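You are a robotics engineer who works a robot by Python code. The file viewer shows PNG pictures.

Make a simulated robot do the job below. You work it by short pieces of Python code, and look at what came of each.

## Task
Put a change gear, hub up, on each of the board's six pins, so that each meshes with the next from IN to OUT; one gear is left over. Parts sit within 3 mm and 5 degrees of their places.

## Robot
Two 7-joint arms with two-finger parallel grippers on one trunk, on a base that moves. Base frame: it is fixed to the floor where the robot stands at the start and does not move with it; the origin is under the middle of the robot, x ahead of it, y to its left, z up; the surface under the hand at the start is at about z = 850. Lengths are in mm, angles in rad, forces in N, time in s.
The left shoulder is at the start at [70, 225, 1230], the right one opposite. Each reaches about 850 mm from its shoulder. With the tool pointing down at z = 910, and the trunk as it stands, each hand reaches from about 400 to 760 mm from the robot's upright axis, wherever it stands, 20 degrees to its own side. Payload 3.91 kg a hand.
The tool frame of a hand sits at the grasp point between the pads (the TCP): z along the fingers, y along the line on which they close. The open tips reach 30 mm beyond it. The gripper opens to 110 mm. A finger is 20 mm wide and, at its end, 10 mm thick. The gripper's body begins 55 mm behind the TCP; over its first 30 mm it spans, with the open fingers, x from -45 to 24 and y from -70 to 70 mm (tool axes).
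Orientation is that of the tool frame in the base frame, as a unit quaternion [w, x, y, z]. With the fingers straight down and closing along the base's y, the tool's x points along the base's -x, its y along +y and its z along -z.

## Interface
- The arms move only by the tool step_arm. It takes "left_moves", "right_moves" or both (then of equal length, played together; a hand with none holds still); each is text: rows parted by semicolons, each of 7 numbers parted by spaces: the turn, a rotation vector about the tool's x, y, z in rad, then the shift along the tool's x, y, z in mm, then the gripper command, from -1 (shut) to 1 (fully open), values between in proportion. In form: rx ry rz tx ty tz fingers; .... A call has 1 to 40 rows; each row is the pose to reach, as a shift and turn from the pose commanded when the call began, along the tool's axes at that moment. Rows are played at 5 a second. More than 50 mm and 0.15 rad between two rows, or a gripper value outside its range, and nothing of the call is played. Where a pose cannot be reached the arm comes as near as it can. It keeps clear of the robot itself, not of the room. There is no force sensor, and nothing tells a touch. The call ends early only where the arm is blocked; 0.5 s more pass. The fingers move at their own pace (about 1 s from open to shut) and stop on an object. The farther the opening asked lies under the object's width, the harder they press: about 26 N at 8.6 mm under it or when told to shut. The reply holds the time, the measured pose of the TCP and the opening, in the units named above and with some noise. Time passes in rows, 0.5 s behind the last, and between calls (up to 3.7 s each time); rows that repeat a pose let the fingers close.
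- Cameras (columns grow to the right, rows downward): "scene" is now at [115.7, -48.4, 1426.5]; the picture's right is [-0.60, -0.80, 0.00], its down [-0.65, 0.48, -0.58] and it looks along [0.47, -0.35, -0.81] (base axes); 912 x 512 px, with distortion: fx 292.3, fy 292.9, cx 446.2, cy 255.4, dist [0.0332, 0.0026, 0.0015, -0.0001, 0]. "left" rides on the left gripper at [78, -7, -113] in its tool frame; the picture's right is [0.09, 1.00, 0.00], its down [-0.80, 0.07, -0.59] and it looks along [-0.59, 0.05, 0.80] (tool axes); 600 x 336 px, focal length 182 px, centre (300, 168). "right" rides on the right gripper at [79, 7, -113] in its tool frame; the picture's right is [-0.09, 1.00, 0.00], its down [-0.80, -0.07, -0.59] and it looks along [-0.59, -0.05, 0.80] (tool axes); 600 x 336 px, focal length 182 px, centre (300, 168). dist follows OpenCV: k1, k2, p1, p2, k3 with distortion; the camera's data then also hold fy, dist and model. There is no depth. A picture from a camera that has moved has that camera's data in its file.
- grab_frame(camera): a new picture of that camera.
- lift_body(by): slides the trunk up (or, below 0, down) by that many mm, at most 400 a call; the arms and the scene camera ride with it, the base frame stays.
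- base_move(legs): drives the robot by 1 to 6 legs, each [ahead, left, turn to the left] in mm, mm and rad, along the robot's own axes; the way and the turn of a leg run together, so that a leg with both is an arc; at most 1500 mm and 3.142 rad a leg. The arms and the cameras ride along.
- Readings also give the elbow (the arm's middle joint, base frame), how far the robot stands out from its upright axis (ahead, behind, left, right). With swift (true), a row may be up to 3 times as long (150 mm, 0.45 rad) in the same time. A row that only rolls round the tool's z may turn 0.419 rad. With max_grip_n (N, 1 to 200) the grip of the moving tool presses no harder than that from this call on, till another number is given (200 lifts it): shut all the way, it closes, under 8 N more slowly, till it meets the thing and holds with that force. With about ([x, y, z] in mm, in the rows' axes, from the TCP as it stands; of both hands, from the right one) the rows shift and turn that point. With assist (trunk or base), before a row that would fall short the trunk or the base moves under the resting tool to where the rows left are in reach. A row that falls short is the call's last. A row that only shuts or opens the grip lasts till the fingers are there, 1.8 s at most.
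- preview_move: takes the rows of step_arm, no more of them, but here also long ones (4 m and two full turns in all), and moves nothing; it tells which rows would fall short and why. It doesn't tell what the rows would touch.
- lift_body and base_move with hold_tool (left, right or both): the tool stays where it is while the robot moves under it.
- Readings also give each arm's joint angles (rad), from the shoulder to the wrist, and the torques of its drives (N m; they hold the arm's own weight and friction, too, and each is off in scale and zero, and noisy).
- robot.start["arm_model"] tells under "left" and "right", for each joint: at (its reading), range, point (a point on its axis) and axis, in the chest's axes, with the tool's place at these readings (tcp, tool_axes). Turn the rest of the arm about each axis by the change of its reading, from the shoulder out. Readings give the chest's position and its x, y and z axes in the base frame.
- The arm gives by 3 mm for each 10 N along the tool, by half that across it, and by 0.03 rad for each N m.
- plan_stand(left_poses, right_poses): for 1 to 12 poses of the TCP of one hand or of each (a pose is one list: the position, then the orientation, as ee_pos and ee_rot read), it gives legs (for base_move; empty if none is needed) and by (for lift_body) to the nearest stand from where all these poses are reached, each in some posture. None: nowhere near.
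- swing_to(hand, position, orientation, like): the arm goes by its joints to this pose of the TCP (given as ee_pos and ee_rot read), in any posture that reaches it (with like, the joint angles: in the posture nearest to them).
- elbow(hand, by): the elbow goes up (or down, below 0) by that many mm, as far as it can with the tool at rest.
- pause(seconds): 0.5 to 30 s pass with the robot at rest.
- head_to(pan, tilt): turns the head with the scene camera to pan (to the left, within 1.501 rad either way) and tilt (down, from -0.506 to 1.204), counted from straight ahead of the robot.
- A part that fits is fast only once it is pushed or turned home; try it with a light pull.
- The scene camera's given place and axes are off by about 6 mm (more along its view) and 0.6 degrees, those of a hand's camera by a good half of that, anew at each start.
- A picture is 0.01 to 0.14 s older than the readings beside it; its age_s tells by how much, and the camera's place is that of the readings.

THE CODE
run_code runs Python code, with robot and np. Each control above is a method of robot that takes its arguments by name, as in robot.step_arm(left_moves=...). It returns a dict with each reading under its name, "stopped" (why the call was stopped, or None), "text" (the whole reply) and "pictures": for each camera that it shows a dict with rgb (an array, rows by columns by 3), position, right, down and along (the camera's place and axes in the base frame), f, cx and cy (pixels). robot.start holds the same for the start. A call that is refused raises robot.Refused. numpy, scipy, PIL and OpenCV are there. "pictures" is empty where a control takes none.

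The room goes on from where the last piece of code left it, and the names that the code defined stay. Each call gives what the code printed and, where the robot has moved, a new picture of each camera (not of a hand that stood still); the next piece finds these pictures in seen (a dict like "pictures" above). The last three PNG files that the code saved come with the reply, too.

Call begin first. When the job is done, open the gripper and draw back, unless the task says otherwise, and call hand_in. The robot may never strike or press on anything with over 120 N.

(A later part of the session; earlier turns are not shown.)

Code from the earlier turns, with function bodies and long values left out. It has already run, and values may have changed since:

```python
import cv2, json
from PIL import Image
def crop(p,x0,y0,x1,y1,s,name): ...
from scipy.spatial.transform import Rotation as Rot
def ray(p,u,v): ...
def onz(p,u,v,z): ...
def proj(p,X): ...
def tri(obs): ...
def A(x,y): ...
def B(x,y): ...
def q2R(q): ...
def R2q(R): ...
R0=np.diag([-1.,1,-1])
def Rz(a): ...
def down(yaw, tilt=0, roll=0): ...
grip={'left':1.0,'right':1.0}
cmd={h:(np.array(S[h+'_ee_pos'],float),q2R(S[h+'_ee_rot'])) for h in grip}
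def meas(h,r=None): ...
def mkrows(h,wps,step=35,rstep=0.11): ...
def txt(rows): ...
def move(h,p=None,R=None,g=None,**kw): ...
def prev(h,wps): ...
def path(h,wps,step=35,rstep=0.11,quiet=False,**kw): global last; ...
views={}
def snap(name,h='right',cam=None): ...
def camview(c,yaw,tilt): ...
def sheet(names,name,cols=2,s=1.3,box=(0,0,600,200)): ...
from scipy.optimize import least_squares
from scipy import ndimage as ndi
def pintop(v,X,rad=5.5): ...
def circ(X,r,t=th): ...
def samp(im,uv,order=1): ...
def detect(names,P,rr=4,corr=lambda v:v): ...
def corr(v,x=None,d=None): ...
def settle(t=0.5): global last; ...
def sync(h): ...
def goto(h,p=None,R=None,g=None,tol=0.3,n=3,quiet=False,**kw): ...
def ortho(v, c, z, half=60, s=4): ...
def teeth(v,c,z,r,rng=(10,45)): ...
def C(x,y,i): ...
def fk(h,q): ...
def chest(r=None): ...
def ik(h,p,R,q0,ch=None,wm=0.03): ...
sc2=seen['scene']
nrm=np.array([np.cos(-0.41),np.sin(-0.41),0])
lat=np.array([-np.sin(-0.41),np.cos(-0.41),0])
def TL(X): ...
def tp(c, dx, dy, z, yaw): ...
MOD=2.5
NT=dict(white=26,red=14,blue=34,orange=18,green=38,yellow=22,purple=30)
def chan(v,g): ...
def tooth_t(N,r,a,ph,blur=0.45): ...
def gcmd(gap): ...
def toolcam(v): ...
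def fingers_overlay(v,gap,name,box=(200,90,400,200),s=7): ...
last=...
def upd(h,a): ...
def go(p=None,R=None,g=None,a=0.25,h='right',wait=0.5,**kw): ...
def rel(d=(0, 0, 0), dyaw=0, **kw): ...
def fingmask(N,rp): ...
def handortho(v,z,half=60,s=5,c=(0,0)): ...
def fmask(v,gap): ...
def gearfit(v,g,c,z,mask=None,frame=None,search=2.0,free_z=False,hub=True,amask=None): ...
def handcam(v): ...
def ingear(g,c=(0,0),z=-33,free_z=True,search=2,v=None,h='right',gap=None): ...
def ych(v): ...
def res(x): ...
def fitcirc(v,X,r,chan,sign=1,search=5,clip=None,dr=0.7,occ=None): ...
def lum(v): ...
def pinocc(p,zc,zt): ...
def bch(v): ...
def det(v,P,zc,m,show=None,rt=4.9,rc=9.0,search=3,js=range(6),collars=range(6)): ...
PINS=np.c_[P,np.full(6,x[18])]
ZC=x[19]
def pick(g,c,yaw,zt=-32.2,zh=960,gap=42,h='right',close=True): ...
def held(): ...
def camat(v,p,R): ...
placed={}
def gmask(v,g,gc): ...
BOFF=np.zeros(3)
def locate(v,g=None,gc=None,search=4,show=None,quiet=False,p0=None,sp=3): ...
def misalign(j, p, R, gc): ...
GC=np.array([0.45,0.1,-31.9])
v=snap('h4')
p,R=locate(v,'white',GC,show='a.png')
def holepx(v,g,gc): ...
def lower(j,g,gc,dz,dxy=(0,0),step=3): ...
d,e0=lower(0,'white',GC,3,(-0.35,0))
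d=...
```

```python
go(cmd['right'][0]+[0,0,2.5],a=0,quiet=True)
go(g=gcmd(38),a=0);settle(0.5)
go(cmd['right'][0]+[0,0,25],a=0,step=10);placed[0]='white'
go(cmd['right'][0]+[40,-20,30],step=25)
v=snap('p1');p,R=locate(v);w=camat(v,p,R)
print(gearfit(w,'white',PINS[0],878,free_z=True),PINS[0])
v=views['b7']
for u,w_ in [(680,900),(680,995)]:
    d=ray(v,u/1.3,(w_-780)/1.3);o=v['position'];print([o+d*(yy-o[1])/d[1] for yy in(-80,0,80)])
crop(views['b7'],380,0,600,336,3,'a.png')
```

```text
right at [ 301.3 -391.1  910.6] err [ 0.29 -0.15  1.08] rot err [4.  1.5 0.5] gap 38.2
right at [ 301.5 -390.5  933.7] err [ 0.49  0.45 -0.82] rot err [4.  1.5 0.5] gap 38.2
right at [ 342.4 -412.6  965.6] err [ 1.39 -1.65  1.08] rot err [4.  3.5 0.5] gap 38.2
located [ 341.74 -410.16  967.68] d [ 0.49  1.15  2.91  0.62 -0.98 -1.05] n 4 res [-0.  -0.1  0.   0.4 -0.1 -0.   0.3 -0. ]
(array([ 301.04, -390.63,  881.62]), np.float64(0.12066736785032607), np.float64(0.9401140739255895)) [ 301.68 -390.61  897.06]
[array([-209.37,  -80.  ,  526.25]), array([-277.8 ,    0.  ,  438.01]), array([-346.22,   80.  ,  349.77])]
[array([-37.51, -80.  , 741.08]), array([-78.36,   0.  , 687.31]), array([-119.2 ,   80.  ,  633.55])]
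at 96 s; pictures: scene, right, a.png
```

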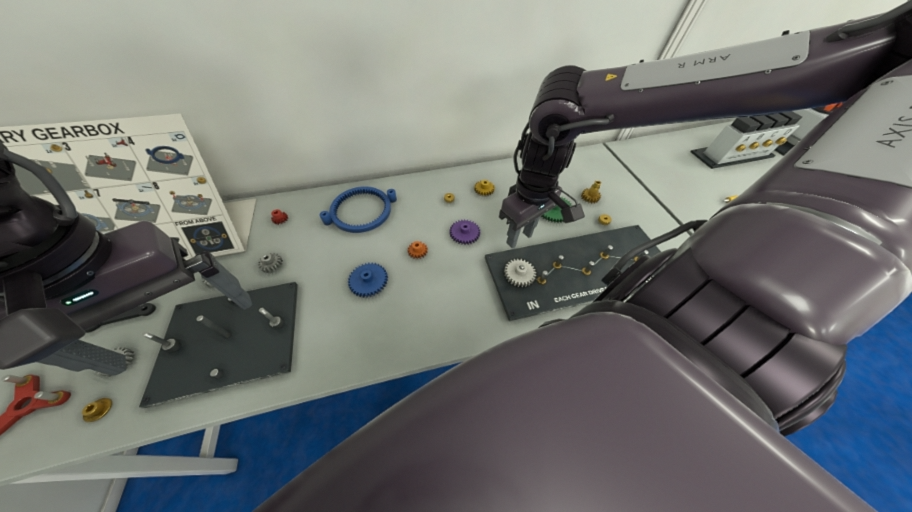

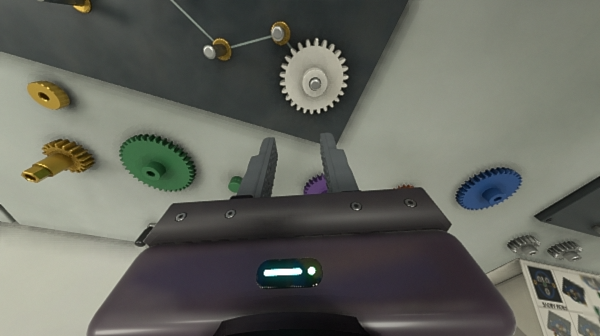

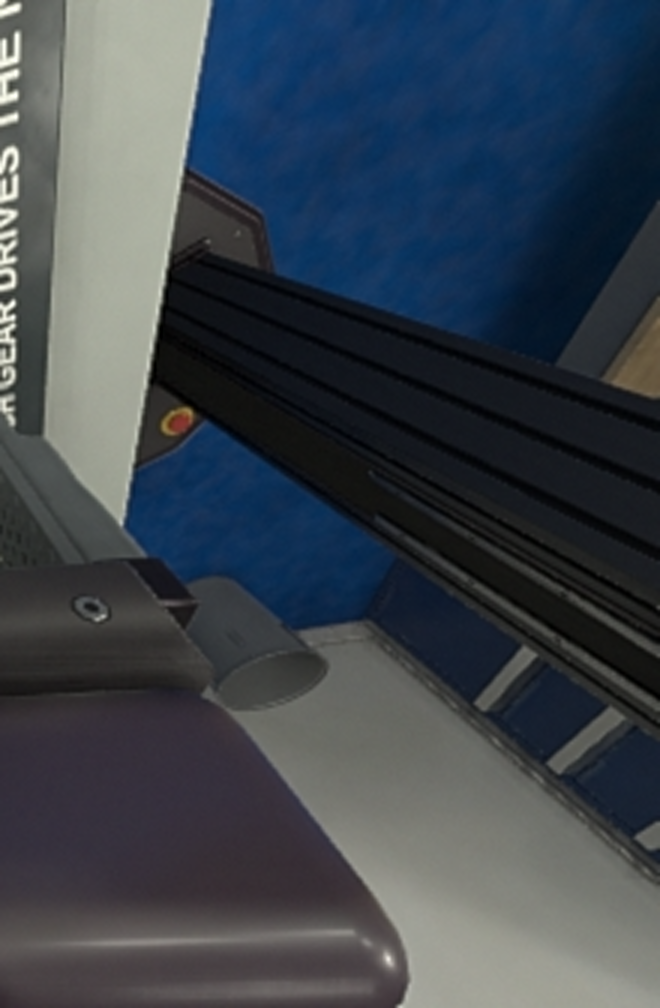

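```python
v=views['b7']
for uv in [(380+200/3,578/3),(380+245/3,590/3)]:print(onz(v,*uv,0))
print(onz(v,380+270/3,680/3,350))
v=views['b6']
for uv in [(350+885/4,405/4),(350+930/4,320/4)]:print(onz(v,*uv,0))
robot.head_to(pan=1.2,tilt=1.0)
```

```text
[-96.32 980.25   0.  ]
[-184.65 1106.42    0.  ]
[-44.17 897.84 350.  ]
[  15.86 1032.      0.  ]
[-79.2  959.92   0.  ]
at 98 s; pictures: scene
```

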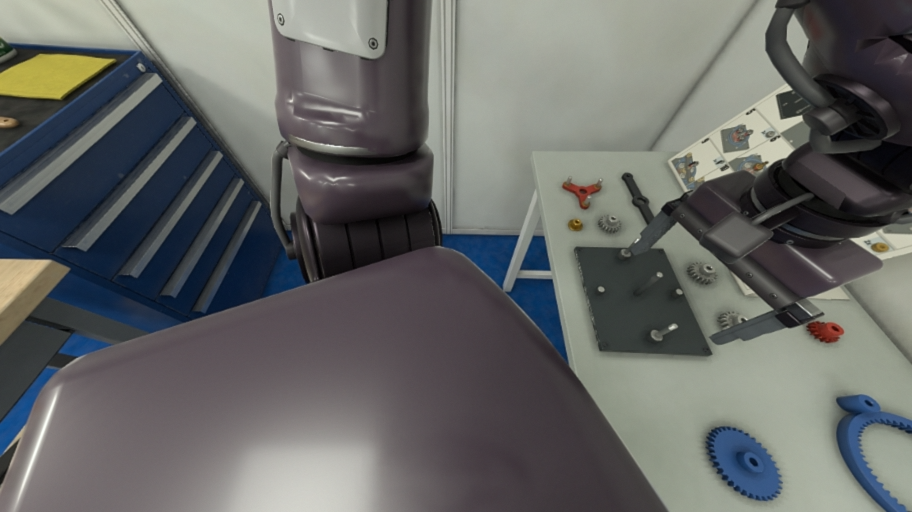

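```python
go([400,-420,1000],down(0))
robot.head_to(pan=-0.5,tilt=0.9)
r=robot.base_move(legs=[[196,275,0]]);last=r;print(r['text'])
sync('right');print(cmd['right'])
prev('right',[([790,-16,1000],down(0),grip['right']),([799,-16,893],down(0),grip['right'])])
```

```text
right at [ 402.4 -416.6 1001. ] err [2.4 3.4 1. ] rot err [4. 4. 0.] gap 38.2
time_s: 104.2
left_ee_pos: [583.2, 383.6, 1138.3]
left_ee_rot: [-0.001, -0.002, 1.0, 0.001]
left_finger_gap: 110.0
left_joint angles: [2.948, 0.255, -2.559, 2.152, -0.524, 0.894, -3.011]
left_joint torques: [5.59, 0.42, 2.18, -6.79, 0.04, 0.17, -0.15]
left_elbow: [330.8, 560.9, 1514.7]
right_ee_pos: [596.6, -147.0, 1001.2]
right_ee_rot: [-0.002, -0.001, 1.0, 0.001]
right_finger_gap: 38.2
right_joint angles: [-0.321, 2.028, 0.143, 1.955, -1.211, 0.321, 2.122]
right_joint torques: [10.65, 10.2, 7.0, -1.9, -0.09, -0.11, 0.11]
right_elbow: [326.8, -225.8, 1352.0]
trunk travel left (down, up): [-726.0, 214.0]
robot x, y, heading: [195.1, 270.2, 0.002]
stands out: [452.0, 265.0, 359.0, 572.0]
chest position: [197.2, 267.6, 1230.7]
chest axes: [[1.0, 0.0031, -0.0032], [-0.0031, 1.0, 0.0011], [0.0032, -0.0011, 1.0]]
head pan, tilt: [-0.499, 0.901]
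(array([ 596.7, -147. , 1001.1]), array([[-1., -0., -0.],
       [-0.,  1.,  0.],
       [ 0.,  0., -1.]]))
right hand would fall short: row 6, 7, 8, 9 (row 6: joint 1, 2 at its end (1 is at the shoulder); short by 6.0 mm and 0.0 rad; another posture of the arm reaches the last pose; with assist the robot looks for a place from which the rows are in reach)
at 105 s; pictures: scene, right, left
```

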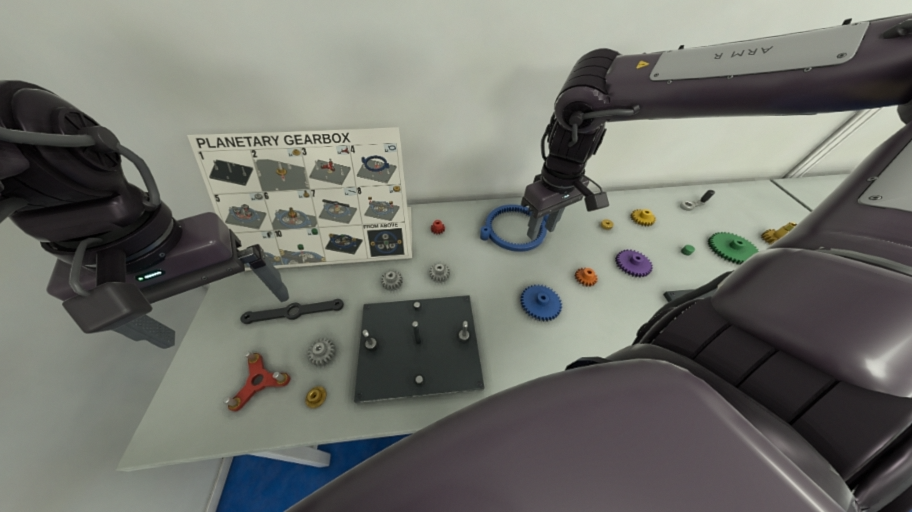

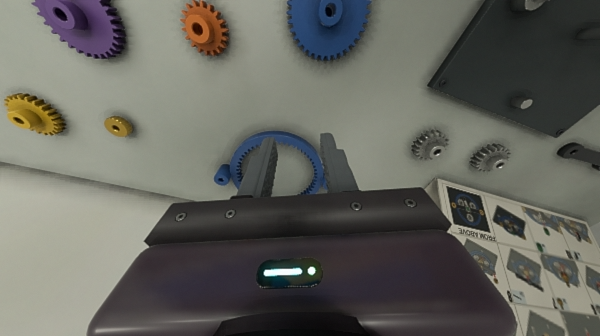

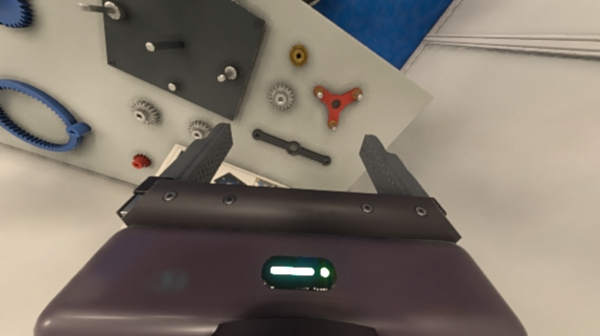

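```python
sc3=seen['scene']
for n,a,b in [('card br',(244,252),(412,259)),('card tr',(180,112),(399,127)),('red top',(276.0,211.5),(437.5,223)),('foot',(255,198),(411,207))]:
    X=tri([(sc2,*a),(sc3,*b)]);print(n,X,TL(X))
for uv in [(470,198),(700,182)]:print('wall',TL(onz(sc3,*uv,850)))
crop(sc3,340,110,560,300,5,'a.png')
for yaw in [-0.41,0,0.6,1.16]:
  for q0 in ([1.5,0.7,-2,1,-1.2,0.3,2.2],[-0.8,2.3,0.4,1.5,-1,0.5,2.3]):
    q,e,m,el=ik('right',[799,-16,895],down(yaw),np.array(q0));print(yaw,q,round(e,1),round(m,2),el)
```

```text
card br [754.07  92.03 844.39] [654.88 384.98 844.39]
card tr [ 898.27   30.79 1105.06] [ 811.56  386.3  1105.06]
red top [818.06 -14.25 865.4 ] [755.94 313.02 865.4 ]
foot [929.57  15.78 845.45] [846.24 385.01 845.45]
wall [865.23 208.81 850.  ]
wall [ 872.65 -497.84  850.  ]
-0.41 [ 1.63  0.54 -2.    1.   -1.26  0.26  2.48] 0.0 0.21 [ 531.85  -91.62 1238.18]
-0.41 [-1.15  2.57  0.59  1.4  -0.8   0.44  2.83] 33.9 0.0 [ 506.73 -108.08 1320.78]
0 [ 1.66  0.53 -2.06  1.02 -1.22  0.29  2.09] 0.0 0.24 [ 532.45  -89.97 1244.42]
0 [-1.15  2.57  0.59  1.4  -0.8   0.44  2.42] 33.9 0.0 [ 506.73 -108.08 1320.78]
0.6 [ 1.67  0.52 -2.1   1.02 -1.2   0.32  1.51] 0.0 0.27 [ 532.82  -88.78 1248.34]
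0.6 [-1.15  2.57  0.59  1.4  -0.8   0.44  1.82] 33.9 0.0 [ 506.73 -108.08 1320.78]
1.16 [ 1.68  0.52 -2.11  1.03 -1.19  0.32  0.96] 0.0 0.27 [ 532.91  -88.49 1249.2 ]
1.16 [-1.15  2.57  0.59  1.4  -0.8   0.44  1.26] 33.9 0.0 [ 506.73 -108.08 1320.78]
at 105 s; pictures: a.png
```

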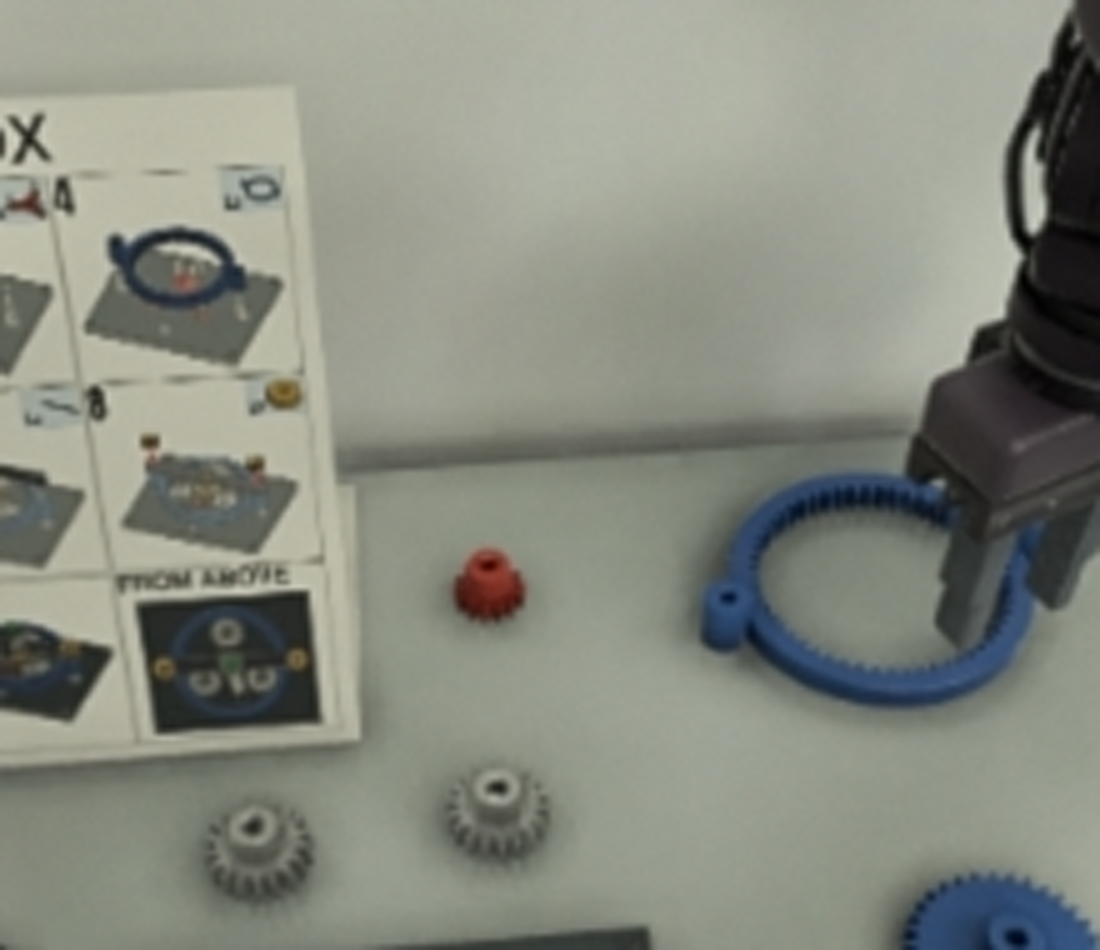

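```python
go([600,-140,1000],down(1.16),gcmd(42))
r=robot.elbow(hand='right',by=-110);last=r;print(r['right_joint angles'],r['right_elbow'],r['right_ee_pos'],r['stopped'])
prev('right',[([740,-50,990],down(1.16),grip['right']),([799,-16,960],down(1.16),grip['right']),([799,-16,893],down(1.16),grip['right'])])
q,e,m,el=ik('right',[799,-16,895],down(1.16),np.array([1.5,0.7,-2,1,-1.2,0.3,1]))
cp,cR=chest();print([TL(cR@p+cp) for p in fk('right',q)[2][3:]])
```

```text
right at [ 599.7 -140.5 1000.3] err [-0.3 -0.5  0.3] rot err [-2.25 -3.87  4.91] gap 41.9
[-0.578, 1.84, 0.541, 1.923, -1.438, 0.187, 0.923] [329.7, -242.9, 1298.0] [599.7, -140.4, 999.8] None
right hand would fall short: row 6, 7, 8 (row 6: joint 1, 2 at its end (1 is at the shoulder); short by 24.0 mm and 0.0 rad; another posture of the arm reaches the last pose; with assist the robot looks for a place from which the rows are in reach)
[array([ 525.04,  130.31, 1249.58]), array([ 719.93,  317.29, 1156.2 ]), array([ 739.23,  303.71, 1084.97]), array([ 739.16,  303.71, 1029.97])]
at 109 s; pictures: scene, right
```

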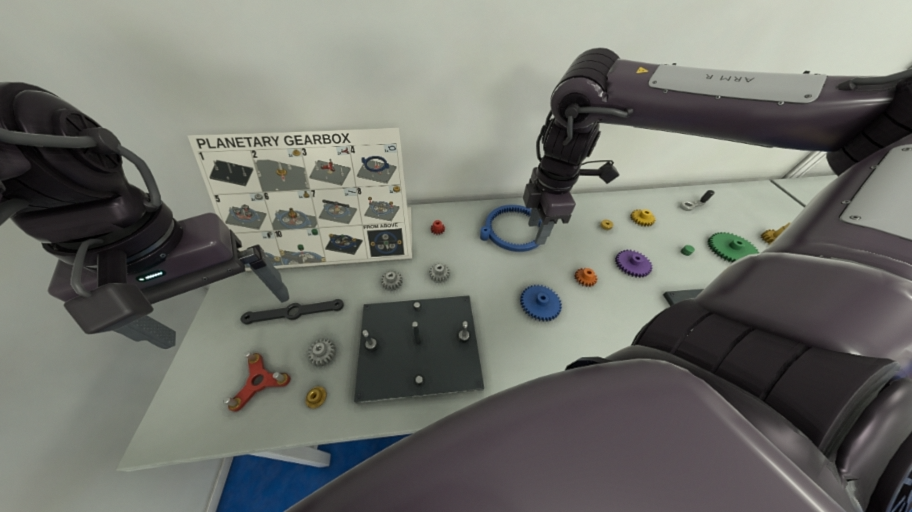

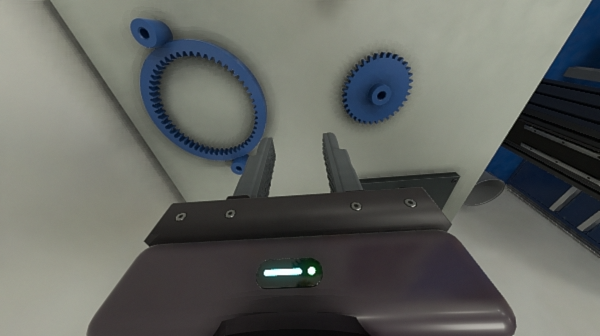

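```python
qa=np.array(last['right_joint angles'])
for tgt in ([600,-140,1020],[640,-110,1020]):
    qb,e,m,el=ik('right',tgt,down(1.16),np.array([1.6,0.9,-2,1.7,-1.2,0.3,1]));print(qb,e,m,el)
    for s in np.linspace(0,1,7):
        a,b,pts,_=fk('right',qa+(qb-qa)*s);print(' ',cR@a+cp,TL(cR@a+cp),cR@pts[3]+cp,b[:,2])
```

```text
[ 2.56  1.27 -2.57  1.9  -1.47  0.23  0.92] 3.8661838883010247 2.220446049250313e-16 [ 334.24 -238.5  1305.57]
  [ 597.19 -139.6  1001.58] [ 603.35  110.01 1001.58] [ 329.21 -241.66 1297.41] [ 0.01 -0.   -1.  ]
  [ 572.95 -171.37  996.82] [593.77  71.21 996.82] [ 288.7  -250.7  1282.91] [ 0.02  0.05 -1.  ]
  [ 564.67 -160.03  977.97] [581.65  78.32 977.97] [ 275.16 -255.19 1252.32] [ 0.03  0.16 -0.99]
  [ 574.12 -124.79  964.89] [576.28 114.41 964.89] [ 289.88 -255.05 1228.64] [ 0.02  0.24 -0.97]
  [589.72 -94.92 967.34] [578.68 148.02 967.34] [ 318.91 -251.23 1229.54] [-0.    0.24 -0.97]
  [601.94 -96.12 985.12] [590.36 151.78 985.12] [ 340.26 -245.24 1258.98] [-0.01  0.15 -0.99]
  [ 603.05 -138.54 1018.08] [ 608.29  113.32 1018.08] [ 334.24 -238.5  1305.57] [ 0. -0. -1.]
[ 2.3   1.15 -2.31  1.81 -1.45  0.25  0.98] 0.0005664261044708521 0.01943803573738201 [ 376.43 -222.94 1311.75]
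  [ 597.19 -139.6  1001.58] [ 603.35  110.01 1001.58] [ 329.21 -241.66 1297.41] [ 0.01 -0.   -1.  ]
  [ 575.91 -168.31  992.35] [595.26  75.2  992.35] [ 290.42 -251.56 1276.82] [ 0.03  0.07 -1.  ]
  [ 572.33 -152.03  970.52] [585.5   88.71 970.52] [ 281.52 -255.45 1241.99] [ 0.03  0.2  -0.98]
  [ 587.   -110.28  956.58] [582.31 132.85 956.58] [ 303.03 -253.3  1216.34] [ 0.02  0.29 -0.96]
  [607.98 -72.84 959.75] [586.63 175.55 959.75] [ 340.84 -246.09 1218.19] [-0.01  0.3  -0.96]
  [627.31 -67.77 979.72] [602.33 187.9  979.72] [ 372.48 -235.43 1253.08] [-0.03  0.19 -0.98]
  [ 640.01 -110.02 1019.96] [ 630.82  154.21 1019.96] [ 376.43 -222.94 1311.75] [ 0. -0. -1.]
at 109 s; pictures: none, as the robot has not moved
```

```python
go([600,-140,1015])
r=robot.swing_to(hand='right',position=[650,-110,1010],orientation=R2q(down(1.16)),like=[2.2,1.1,-2.25,1.8,-1.42,0.25,0.98]);last=r;print(r['stopped'],r['right_joint angles'],r['right_elbow'],r['right_ee_pos'])
cmd['right']=(np.array([650,-110,1010.]),down(1.16));settle();upd('right',0.4)
prev('right',[([770,-70,970],down(1.16),grip['right']),([799,-16,960],down(1.16),grip['right']),([799,-16,893],down(1.16),grip['right'])])
```

```text
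right at [ 599.5 -139.8 1015.1] err [-0.5  0.2  0.1] rot err [-0.59 -4.57 -0.07] gap 41.9
None [2.18, 1.161, -2.196, 1.775, -1.464, 0.215, 0.963] [384.0, -224.2, 1299.1] [650.2, -110.0, 1010.0]
every row is in reach
at 116 s; pictures: scene, right
```

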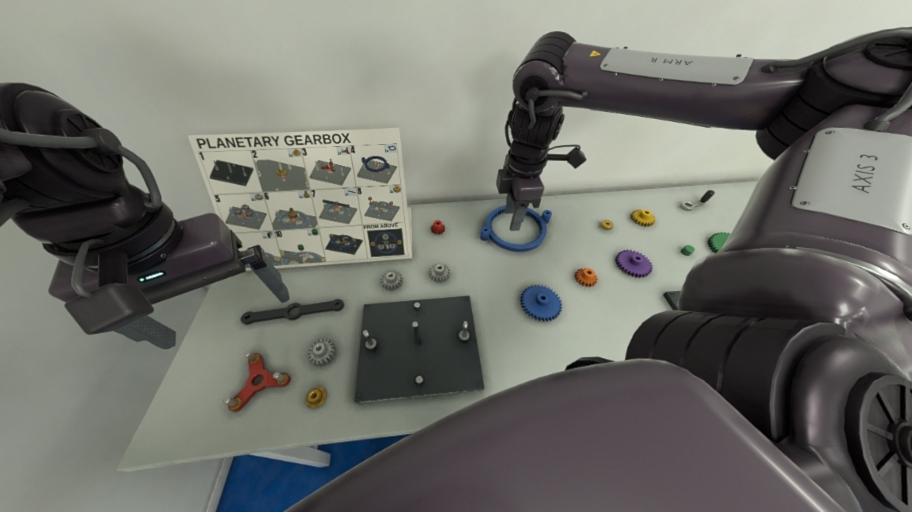

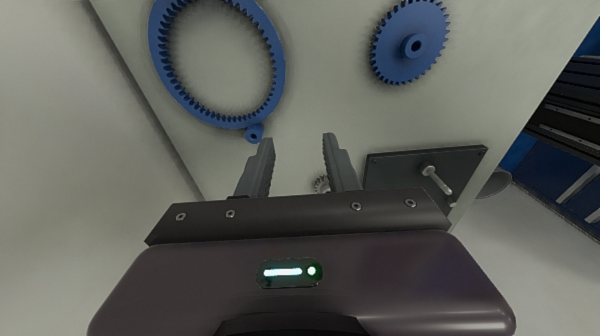

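```python
cr=np.array([799,-16,0.])
go(cr-45*lat-10*nrm+[0,0,960],down(1.16),step=25)
v=snap('r1');w=corr(v)
print(last['right_joint angles'])
crop(v,150,60,450,200,5,'a.png')
```

```text
right at [773.  -53.  960.8] err [1.11 0.28 0.8 ] rot err [3.35 2.19 2.14] gap 41.9
[1.897, 0.691, -2.182, 1.265, -1.257, 0.356, 0.967]
at 119 s; pictures: scene, right, a.png
```

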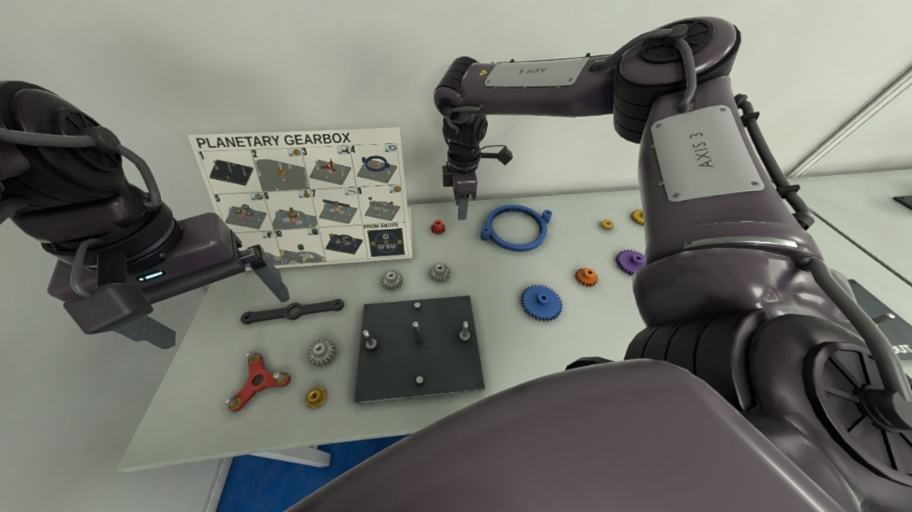

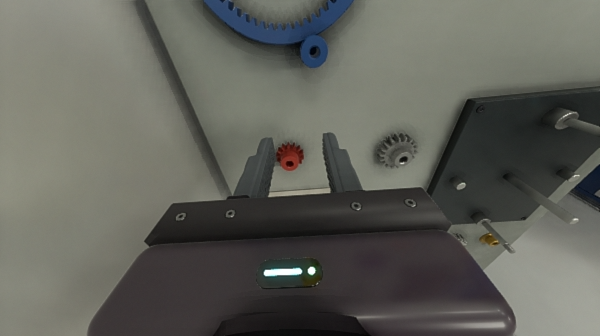

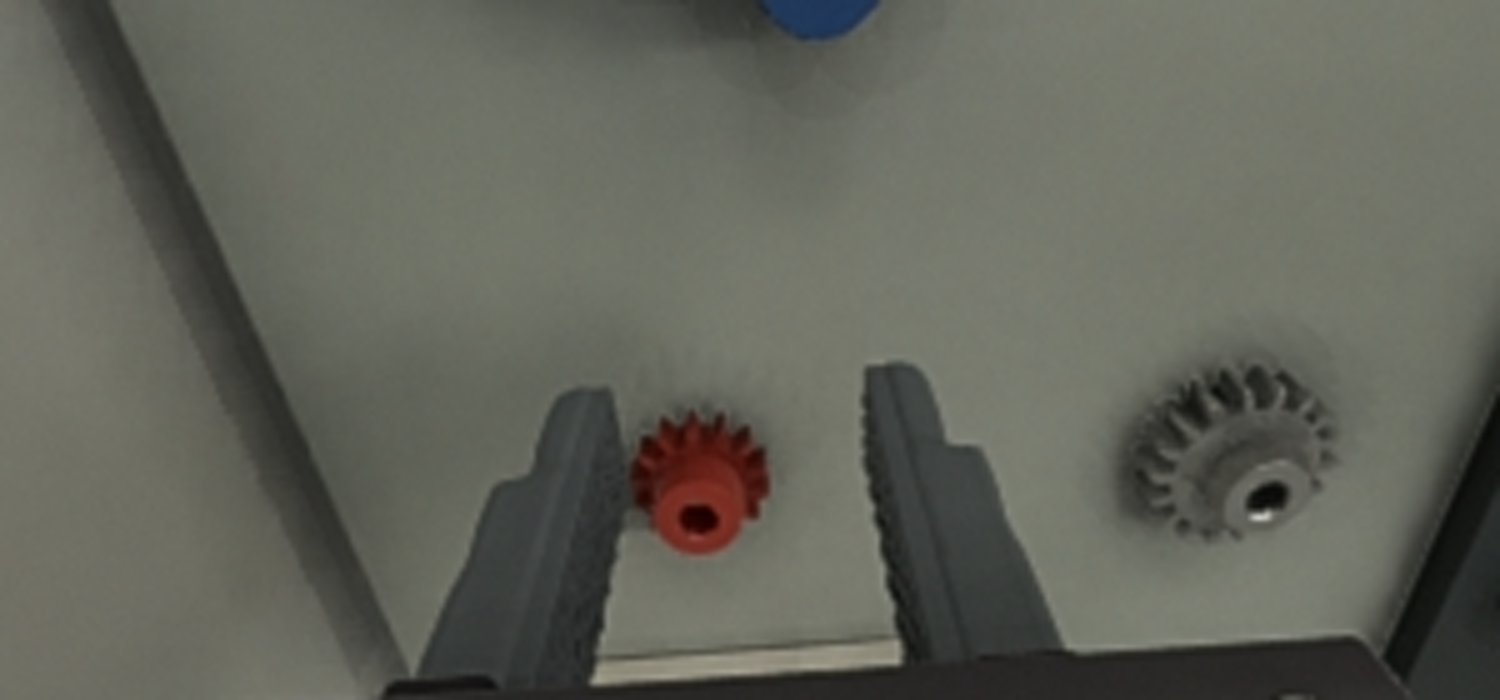

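```python
v=views['r1'];w=camat(v,*v['cmd'])
def RR(x,y):return (150+x/5-.4,60+y/5-.4)
hub=onz(w,*RR(698,518),877);print('hub',hub,TL(hub))
for uv in [(600,660),(895,637)]:print('card foot',TL(onz(w,*RR(*uv),852)))
for uv in [(105,0),(410,680)]:print('table back edge',TL(onz(w,*RR(*uv),850)))
for N in (12,13,14,15,16):
    NT['red']=N;print(N,gearfit(w,'red',hub,862,mask=fmask(v,42)))
NT['red']=14
Image.fromarray(ortho(w,hub,862,40,10)).save('a.png')
crop(seen['scene'],370,40,540,260,5,'b.png')
```

```text
hub [810.31  -8.16 877.  ] [746.4  315.52 877.  ]
card foot [789.57 387.84 852.  ]
card foot [690.81 386.48 852.  ]
table back edge [858.33 189.82 850.  ]
table back edge [857.13 393.07 850.  ]
12 (array([809.25,  -9.85, 862.  ]), np.float64(0.14036441584709927), np.float64(0.43346075766639414))
13 (array([809.3 ,  -9.58, 862.  ]), np.float64(0.46791663280393353), np.float64(0.3923917610752967))
14 (array([809.46,  -9.72, 862.  ]), np.float64(0.25282064541696386), np.float64(0.3748220446139034))
15 (array([810.03,  -9.85, 862.  ]), np.float64(0.04655218108618973), np.float64(0.3533621104109427))
16 (array([809.02, -10.09, 862.  ]), np.float64(0.3809668376094336), np.float64(0.4289327338665387))
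at 119 s; pictures: a.png, b.png
```

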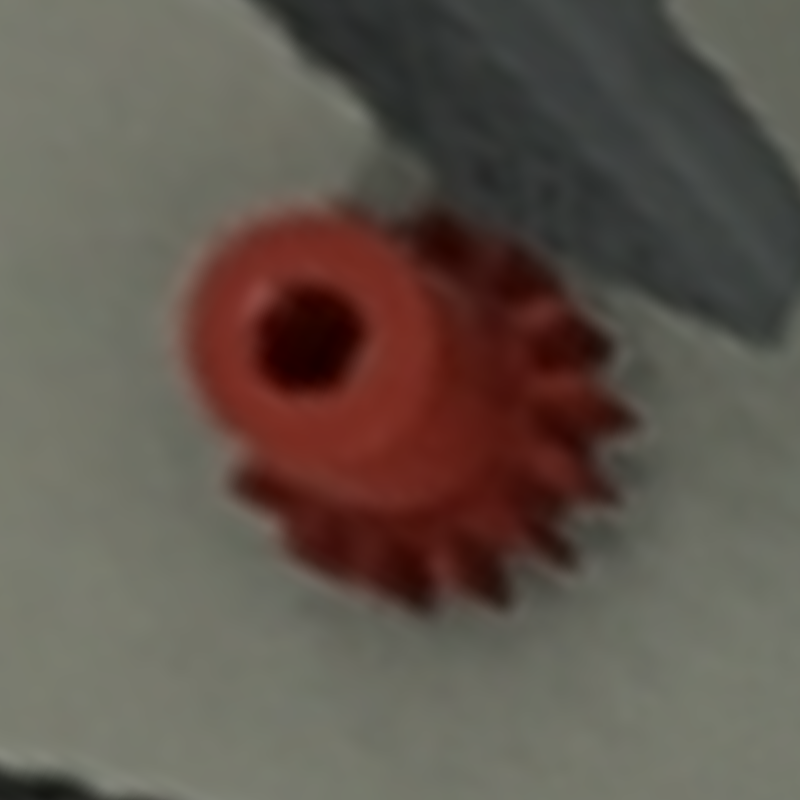

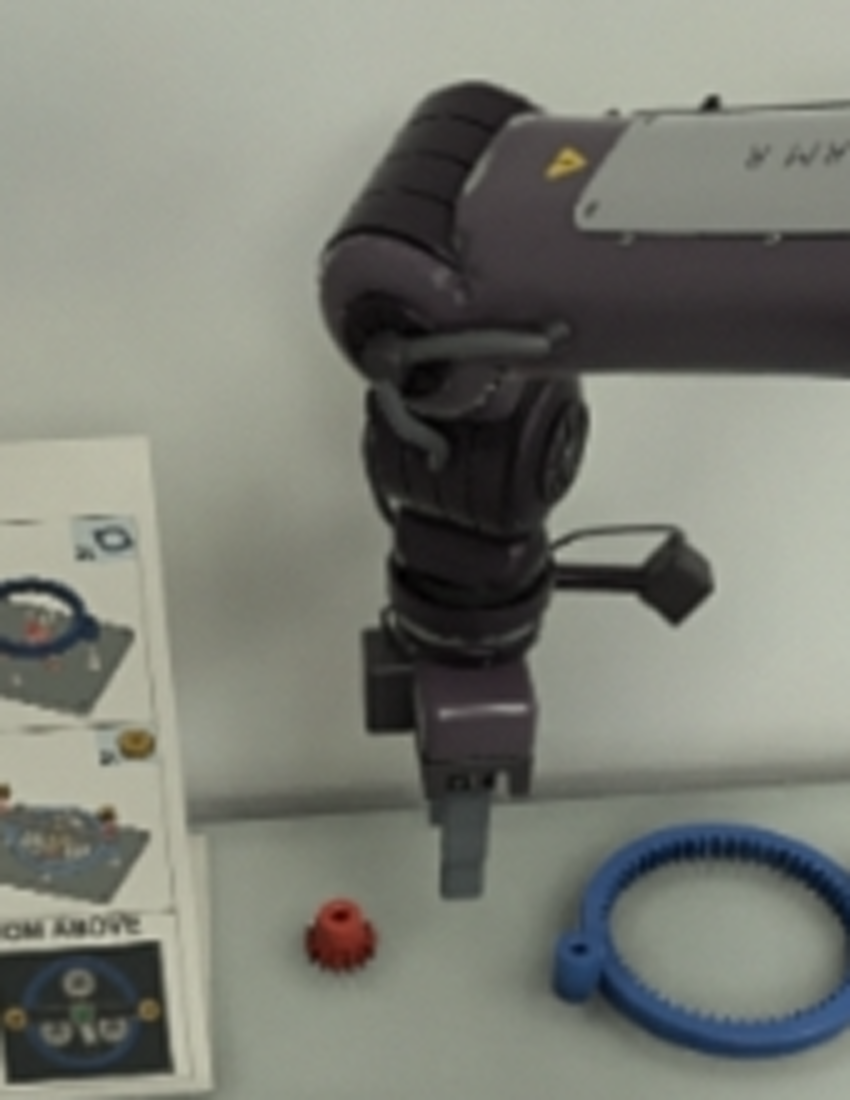

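```python
go(np.r_[hub[:2],0]-20*lat+[0,0,925],step=15)
v=snap('r2')
go(np.r_[hub[:2],0]+[0,0,918],step=8)
v=snap('r3')
ims=[]
for n in ['r2','r3']:
    v=views[n];w=camat(v,*v['cmd']);hc,hs,_=fitcirc(w,hub,5.4,lum(w),-1,search=4);hb=onz(w,*hc,877);print(hb)
    ims.append(ortho(w,hb,862,30,12))
Image.fromarray(np.hstack(ims)).save('a.png')
crop(robot.grab_frame(camera='scene')['pictures']['scene'],370,40,540,260,4,'b.png')
```

```text
right at [800.8 -25.3 925. ] err [-1.54  1.2   0.  ] rot err [-3.3   3.21  1.61] gap 41.9
right at [811.4  -6.7 917.8] err [ 1.09  1.46 -0.2 ] rot err [-2.48  2.41  1.21] gap 41.9
[811.95  -7.23 877.  ]
[810.72  -7.21 877.  ]
at 122 s; pictures: scene, right, a.png, b.png
```

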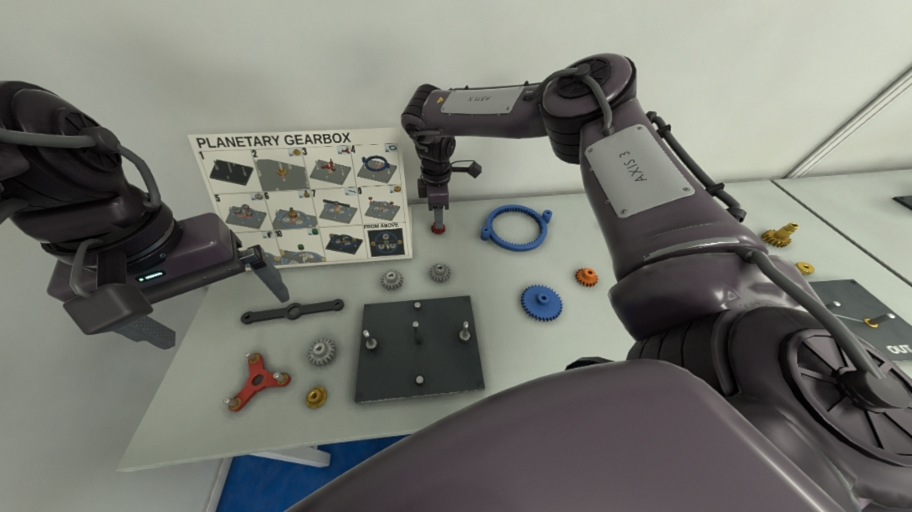

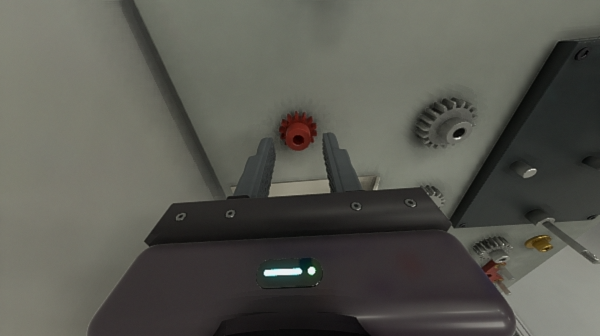

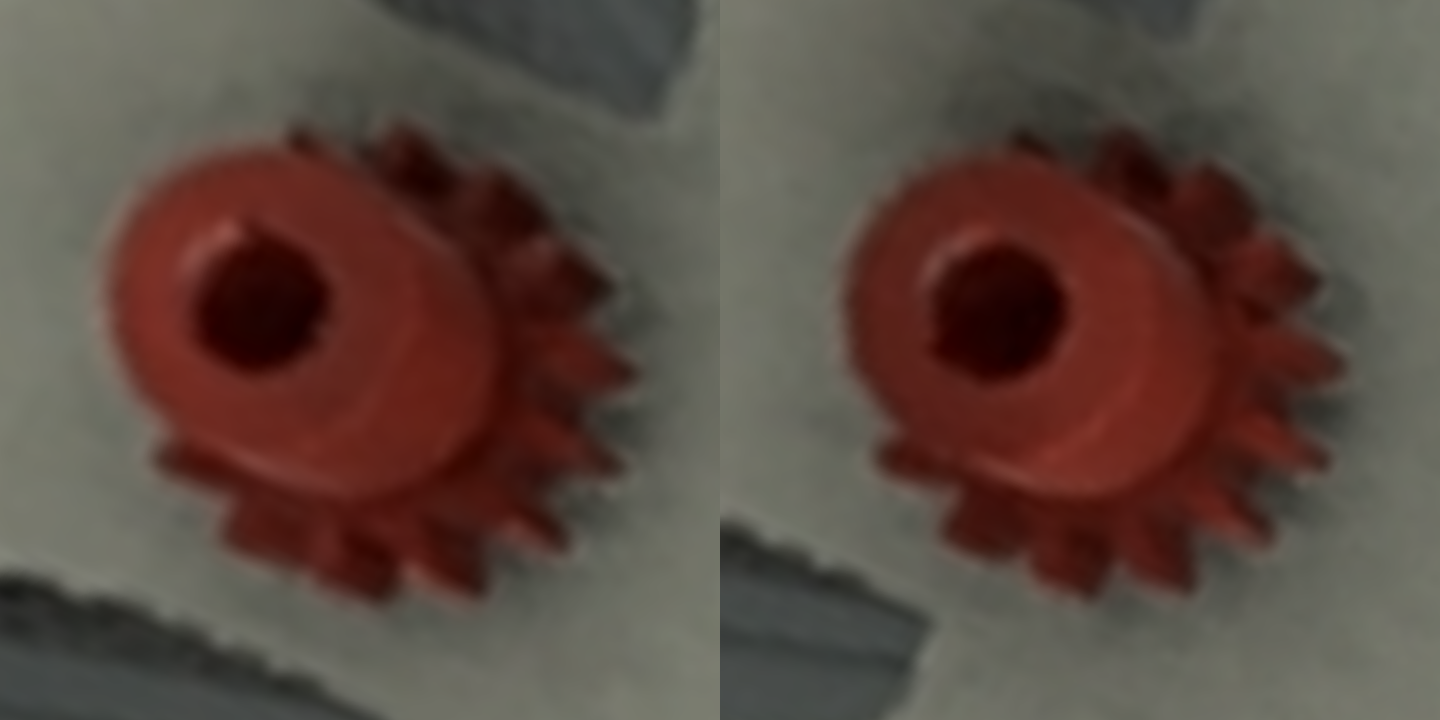

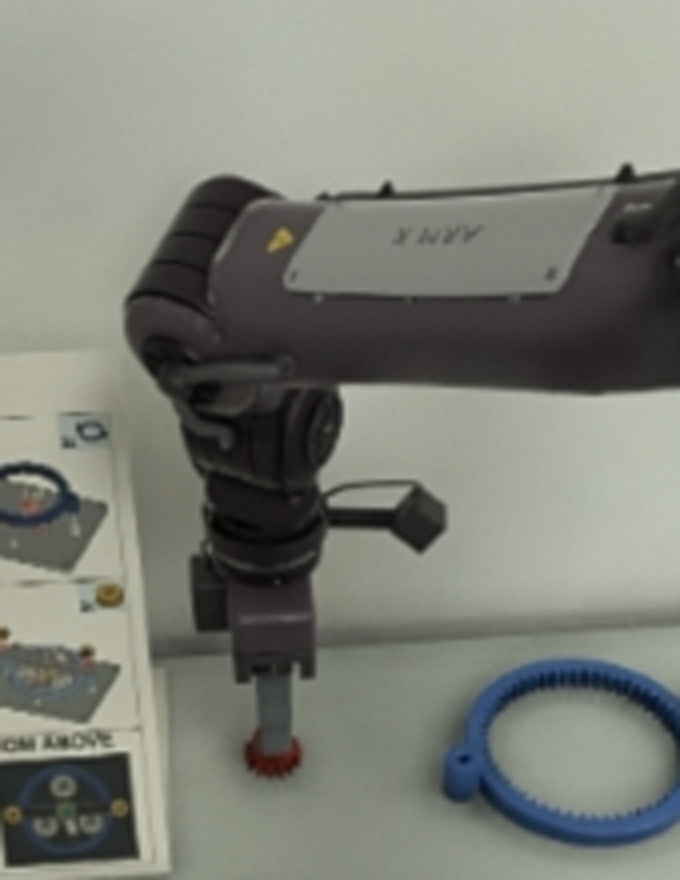

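```python
HH=15.0;TH=12.0
def tooth_sd(N,x,y,ph):
    r=np.hypot(x,y);a=np.arctan2(y,x);rp=MOD*N/2;p=2*np.pi/N
    da=((a-ph+p/2)%p-p/2);d=np.abs(da)*r
    hw=np.clip(1.5-(r-rp)*0.36,0.3,1.8)
    return np.maximum(np.minimum(hw-d,rp+MOD*0.95-r),rp-1.2*MOD-r),da,r
def rfit(v,g,c,ph=None,mask=None,free_z=True,show=None,pin=False,fix_xy=False):
    N=NT[g];rp=MOD*N/2;c=np.array(c,float)
    P=np.vstack([circ(c,rp+6),circ(c-[0,0,TH],rp+6),circ(c+[0,0,HH],15)]);uv=proj(v,P)
    x0,y0=np.maximum(np.floor(uv.min(0)).astype(int)-2,0);x1,y1=np.minimum(np.ceil(uv.max(0)).astype(int)+3,[600,336])
    roi=np.zeros((336,600),np.uint8);cv2.fillConvexPoly(roi,cv2.convexHull(np.round(uv).astype(np.int32)),1)
    if mask is not None:roi&=(1-cv2.dilate(mask,np.ones((3,3),np.uint8)))
    if pin:
        m2=np.zeros_like(roi);cv2.fillConvexPoly(m2,cv2.convexHull(np.round(proj(v,np.vstack([circ(c+[0,0,HH],6.5),circ(c+[0,0,HH+5],6)]))).astype(np.int32)),1);roi&=1-m2
    k=roi[y0:y1,x0:x1]>0
    ss=2;U,V=np.meshgrid((np.arange((x1-x0)*ss)+.5)/ss-.5+x0,(np.arange((y1-y0)*ss)+.5)/ss-.5+y0)
    D=((U-v['cx'])/v['f'])[...,None]*v['right']+((V-v['cy'])/v['f'])[...,None]*v['down']+v['along']
    sx=(D[...,0]/D[...,2]).astype(np.float32);sy=(D[...,1]/D[...,2]).astype(np.float32);o=v['position']
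    im=v['rgb'][y0:y1,x0:x1].astype(float);Y=im@[.3,.59,.11];Cs=np.stack([im[...,0]-Y,im[...,2]-Y],-1)
    sg=lambda d,w=0.5:np.clip(0.5+d/w,0,1)
    def maps(cx,cy,cz,ph):
        def xy(z):return o[0]+sx*(z-o[2])-cx,o[1]+sy*(z-o[2])-cy
        x,y=xy(cz+HH);r=np.hypot(x,y);hole=sg(5.4-r);ht=sg(12-r);cov=ht.copy()
        L=[hole,ht-hole,(ht-hole)*x/12,(ht-hole)*y/12]
        hs=np.max([sg(12-np.hypot(*xy(cz+HH*t))) for t in(0,.25,.5,.75)],0);n=np.maximum(hs-cov,0);cov=cov+n
        x,y=xy(cz);L+=[n,n*x/12,n*y/12]
        sd,da,r=tooth_sd(N,x,y,ph);n=np.maximum(sg(sd)-cov,0);cov=cov+n
        L+=[n,n*x/rp,n*y/rp,n*np.exp(-np.maximum(r-12,0)/4),n*sg(r-rp+3,3)]
        S_=[0,0,0,0,0]
        for t in np.linspace(0,1,8)[1:]:
            sd,da,r2=tooth_sd(N,*xy(cz-TH*t),ph);n=np.maximum(sg(sd)-cov,0);cov=cov+n
            S_[0]=S_[0]+n;S_[1]=S_[1]+n*t;S_[2]=S_[2]+n*np.clip((r2-rp)/3,-1,1);S_[3]=S_[3]+n*x/rp;S_[4]=S_[4]+n*y/rp
        L+=S_;b=1-cov
        L+=[b,b*x/rp,b*y/rp,b*x*x/rp**2,b*x*y/rp**2,b*np.exp(-np.maximum(r2-rp+3,0)/4),b*np.exp(-np.maximum(r-rp+3,0)/3)]
        M=np.stack(L,-1).astype(np.float32)
        return M.reshape(y1-y0,ss,x1-x0,ss,-1).mean((1,3))
    def resid(y,ret=False):
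        M=maps(y[0],y[1],y[2],y[3]/rp);out=[]
        for sig,T,wt in((0.55,Y[...,None],1),(1.2,Cs,0.7)):
            Mb=ndi.gaussian_filter(M,(sig,sig,0));A=Mb[k].astype(float);b=T[k]
            co=np.linalg.solve(A.T@A+1e-3*np.eye(A.shape[1]),A.T@b);out.append(wt*(A@co-b).ravel())
            if ret:return (Mb@co)[...,0]
        return np.concatenate(out)
    if ph is None:
        PH=np.arange(8)/8*2*np.pi/N;ph=PH[np.argmin([np.sum(resid([*c,p*rp])**2) for p in PH])]
    y0_=np.r_[c,ph*rp];fr=np.array([not fix_xy,not fix_xy,free_z,True])
    def full(u):
        y=y0_.copy();y[fr]+=u;return y
    def jac(u):
        return np.stack([(resid(full(u+e))-resid(full(u-e)))/0.2 for e in 0.1*np.eye(len(u))],1)
    s=least_squares(lambda u:resid(full(u)),np.zeros(fr.sum()),jac=jac,max_nfev=12,loss='soft_l1',f_scale=6,xtol=1e-3,ftol=1e-4);y=full(s.x)
    if show:
        a=np.hstack([Y,resid(y,True)*k]);Image.fromarray(cv2.resize(np.clip(a*1.4,0,255).astype(np.uint8),None,fx=700/Y.shape[1],fy=700/Y.shape[1],interpolation=cv2.INTER_CUBIC)).save(show)
    return y[:3],(y[3]/rp)%(2*np.pi/N),np.sqrt(np.mean(resid(y)**2))
import time;t0=time.time()
for n in ['r2','r3']:
    v=views[n];w=camat(v,*v['cmd']);print(n,rfit(w,'red',[811,-7.2,862],mask=fmask(v,42),show='a.png'))
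for N in (12,13,14,15,16):
    NT['red']=N;print(N,rfit(w,'red',[811,-7.2,862],mask=fmask(v,42),free_z=False))
NT['red']=14
for n,gap,z in [('w6',40,-66),('wg',23,-34),('h3',23,-32),('h2',23,-32)]:
    v=views[n];print(n,rfit(handcam(v),'white',[0,0,z],mask=fmask(v,gap),show='b.png'))
print(time.time()-t0)
```

```text
r2 (array([813.6 ,  -4.92, 857.74]), np.float64(0.27748895977841953), np.float64(3.5843890393376827))
r3 (array([812.26,  -5.21, 857.35]), np.float64(0.27286685282062856), np.float64(3.498262025055624))
12 (array([810.89,  -7.59, 862.  ]), np.float64(0.13352477903550322), np.float64(4.7321295267449495))
13 (array([810.94,  -7.44, 862.  ]), np.float64(0.46159534659658447), np.float64(3.9383990954531316))
14 (array([811.03,  -7.49, 862.  ]), np.float64(0.26828980450990203), np.float64(3.6977844744558794))
15 (array([811.04,  -7.57, 862.  ]), np.float64(0.32163280019403123), np.float64(4.481221628677409))
16 (array([811.01,  -7.52, 862.  ]), np.float64(0.17621626522698636), np.float64(4.71231479017492))
w6 (array([ -0.43,   0.3 , -66.91]), np.float64(0.22903535366251052), np.float64(5.302078461775253))
wg (array([ -0.6 ,   0.01, -34.37]), np.float64(0.22709650732340594), np.float64(5.277527648400056))
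h3 (array([  0.35,   0.08, -31.06]), np.float64(0.12123095554452341), np.float64(7.78586574753729))
h2 (array([  0.25,   0.12, -30.97]), np.float64(0.12108561244776894), np.float64(10.019058846222011))
22.757004976272583
at 122 s; pictures: a.png, b.png
```

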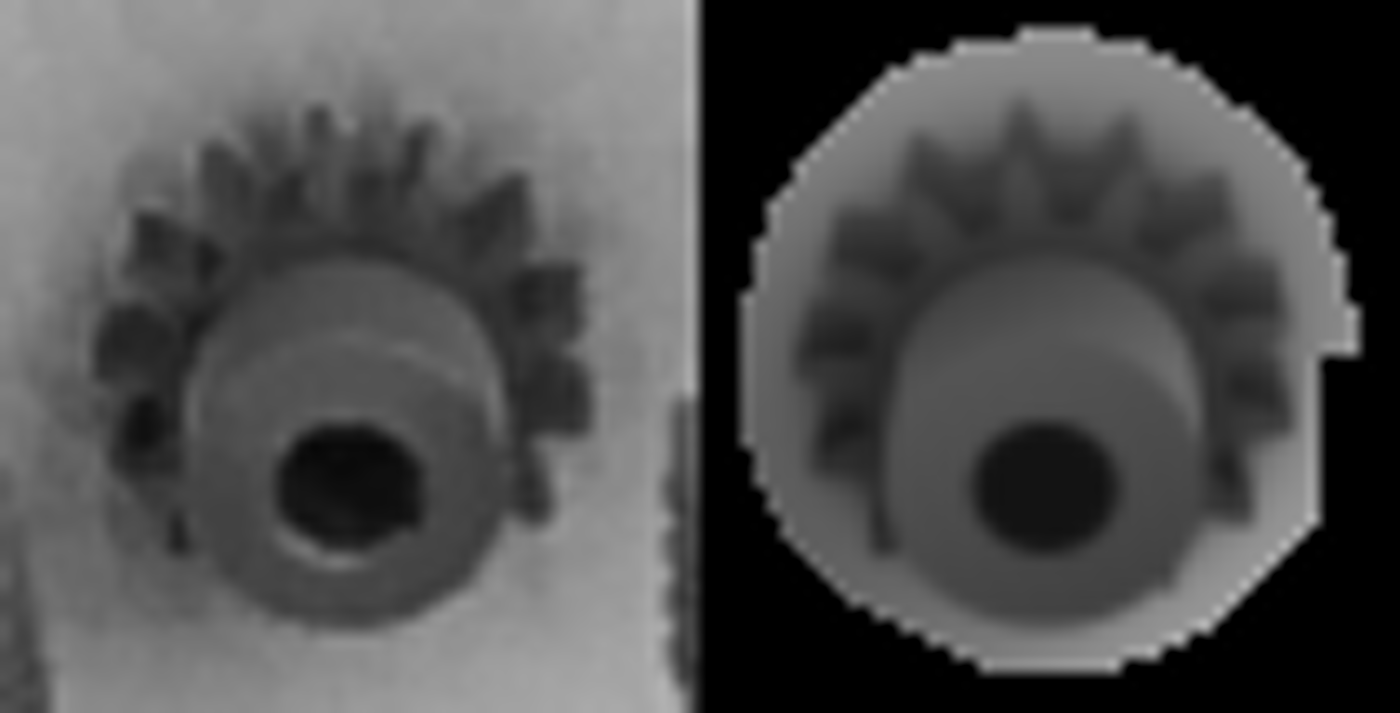

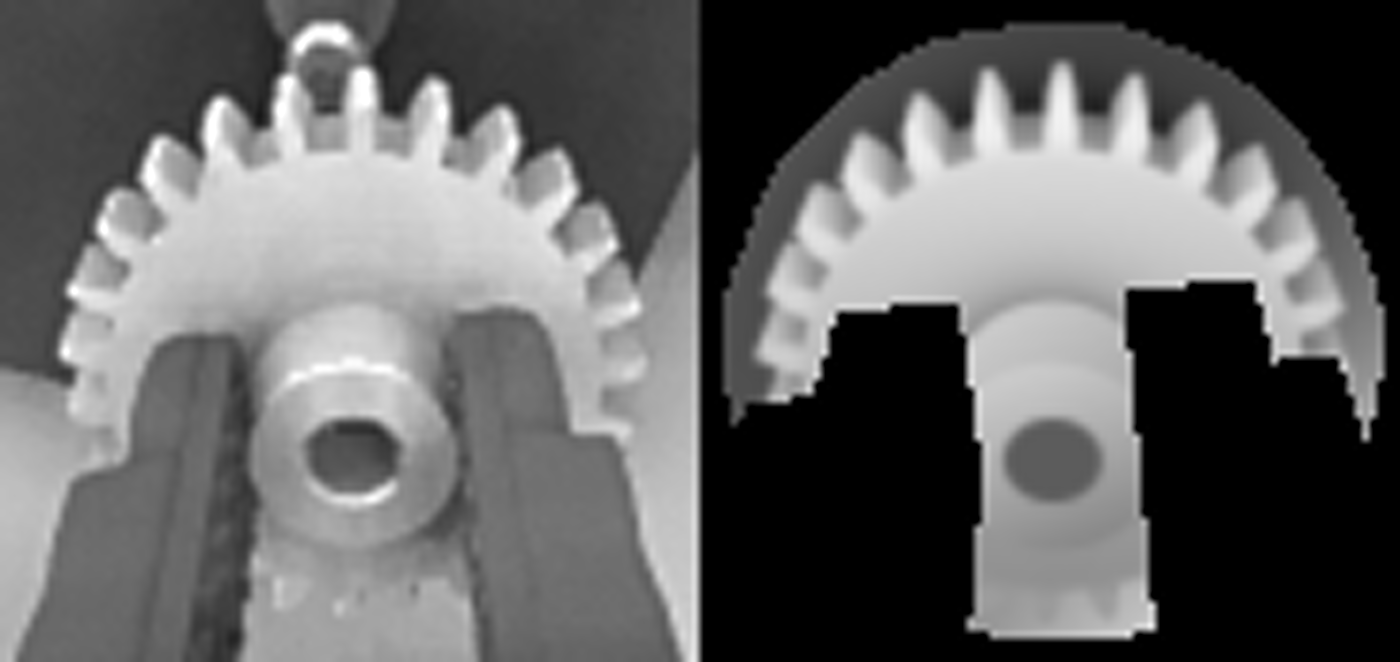

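```python
def inh(g,z,c=(0,0),ph=None,free_z=False,v=None,show=None,pin=False):
    v=v or snap('t');w=handcam(v);m=fmask(v,last['right_finger_gap'])
    hc,hs,_=fitcirc(w,np.r_[c,z+HH],5.4,lum(w),-1,search=5);c0=onz(w,*hc,z+HH)
    c1,ph,e=rfit(w,g,[c0[0],c0[1],z],ph,m,free_z,show,pin)
    print(g,'hand frame',c1,'phase %.2f'%np.degrees(ph),'rms %.1f'%e,'hole',c0[:2],'px',hc)
    return c1,ph
ZD=862.6
c,ph=inh('red',ZD-cmd['right'][0][2])
rel([c[0],c[1],c[2]+40],step=10)
c,ph=inh('red',-40)
rel([c[0],c[1],-7.8],step=8)
c,ph=inh('red',-32.2);inh('red',-32.2,free_z=True,v=views['t'],show='a.png')
crop(views['t'],230,100,370,190,8,'b.png')
```

```text
red hand frame [  0.15  -0.31 -55.38] phase 0.15 rms 3.7 hole [0.38 0.11] px [298.   139.52]
right at [811.3 -10.  903.3] err [ 0.38 -2.19  0.7 ] rot err [-1.86  1.81  0.9 ] gap 41.9
red hand frame [  0.36  -0.03 -40.  ] phase 0.02 rms 3.9 hole [0.33 0.28] px [298.11 147.72]
right at [812.7 -10.4 893.8] err [ 1.62 -2.91 -1.  ] rot err [-2.95  3.48  0.9 ] gap 41.9
red hand frame [  0.1    0.45 -32.2 ] phase 0.12 rms 3.8 hole [0.27 0.78] px [298.66 152.32]
red hand frame [  3.54   0.28 -37.39] phase 0.92 rms 3.5 hole [0.27 0.78] px [298.66 152.32]
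at 124 s; pictures: scene, right, a.png, b.png
```

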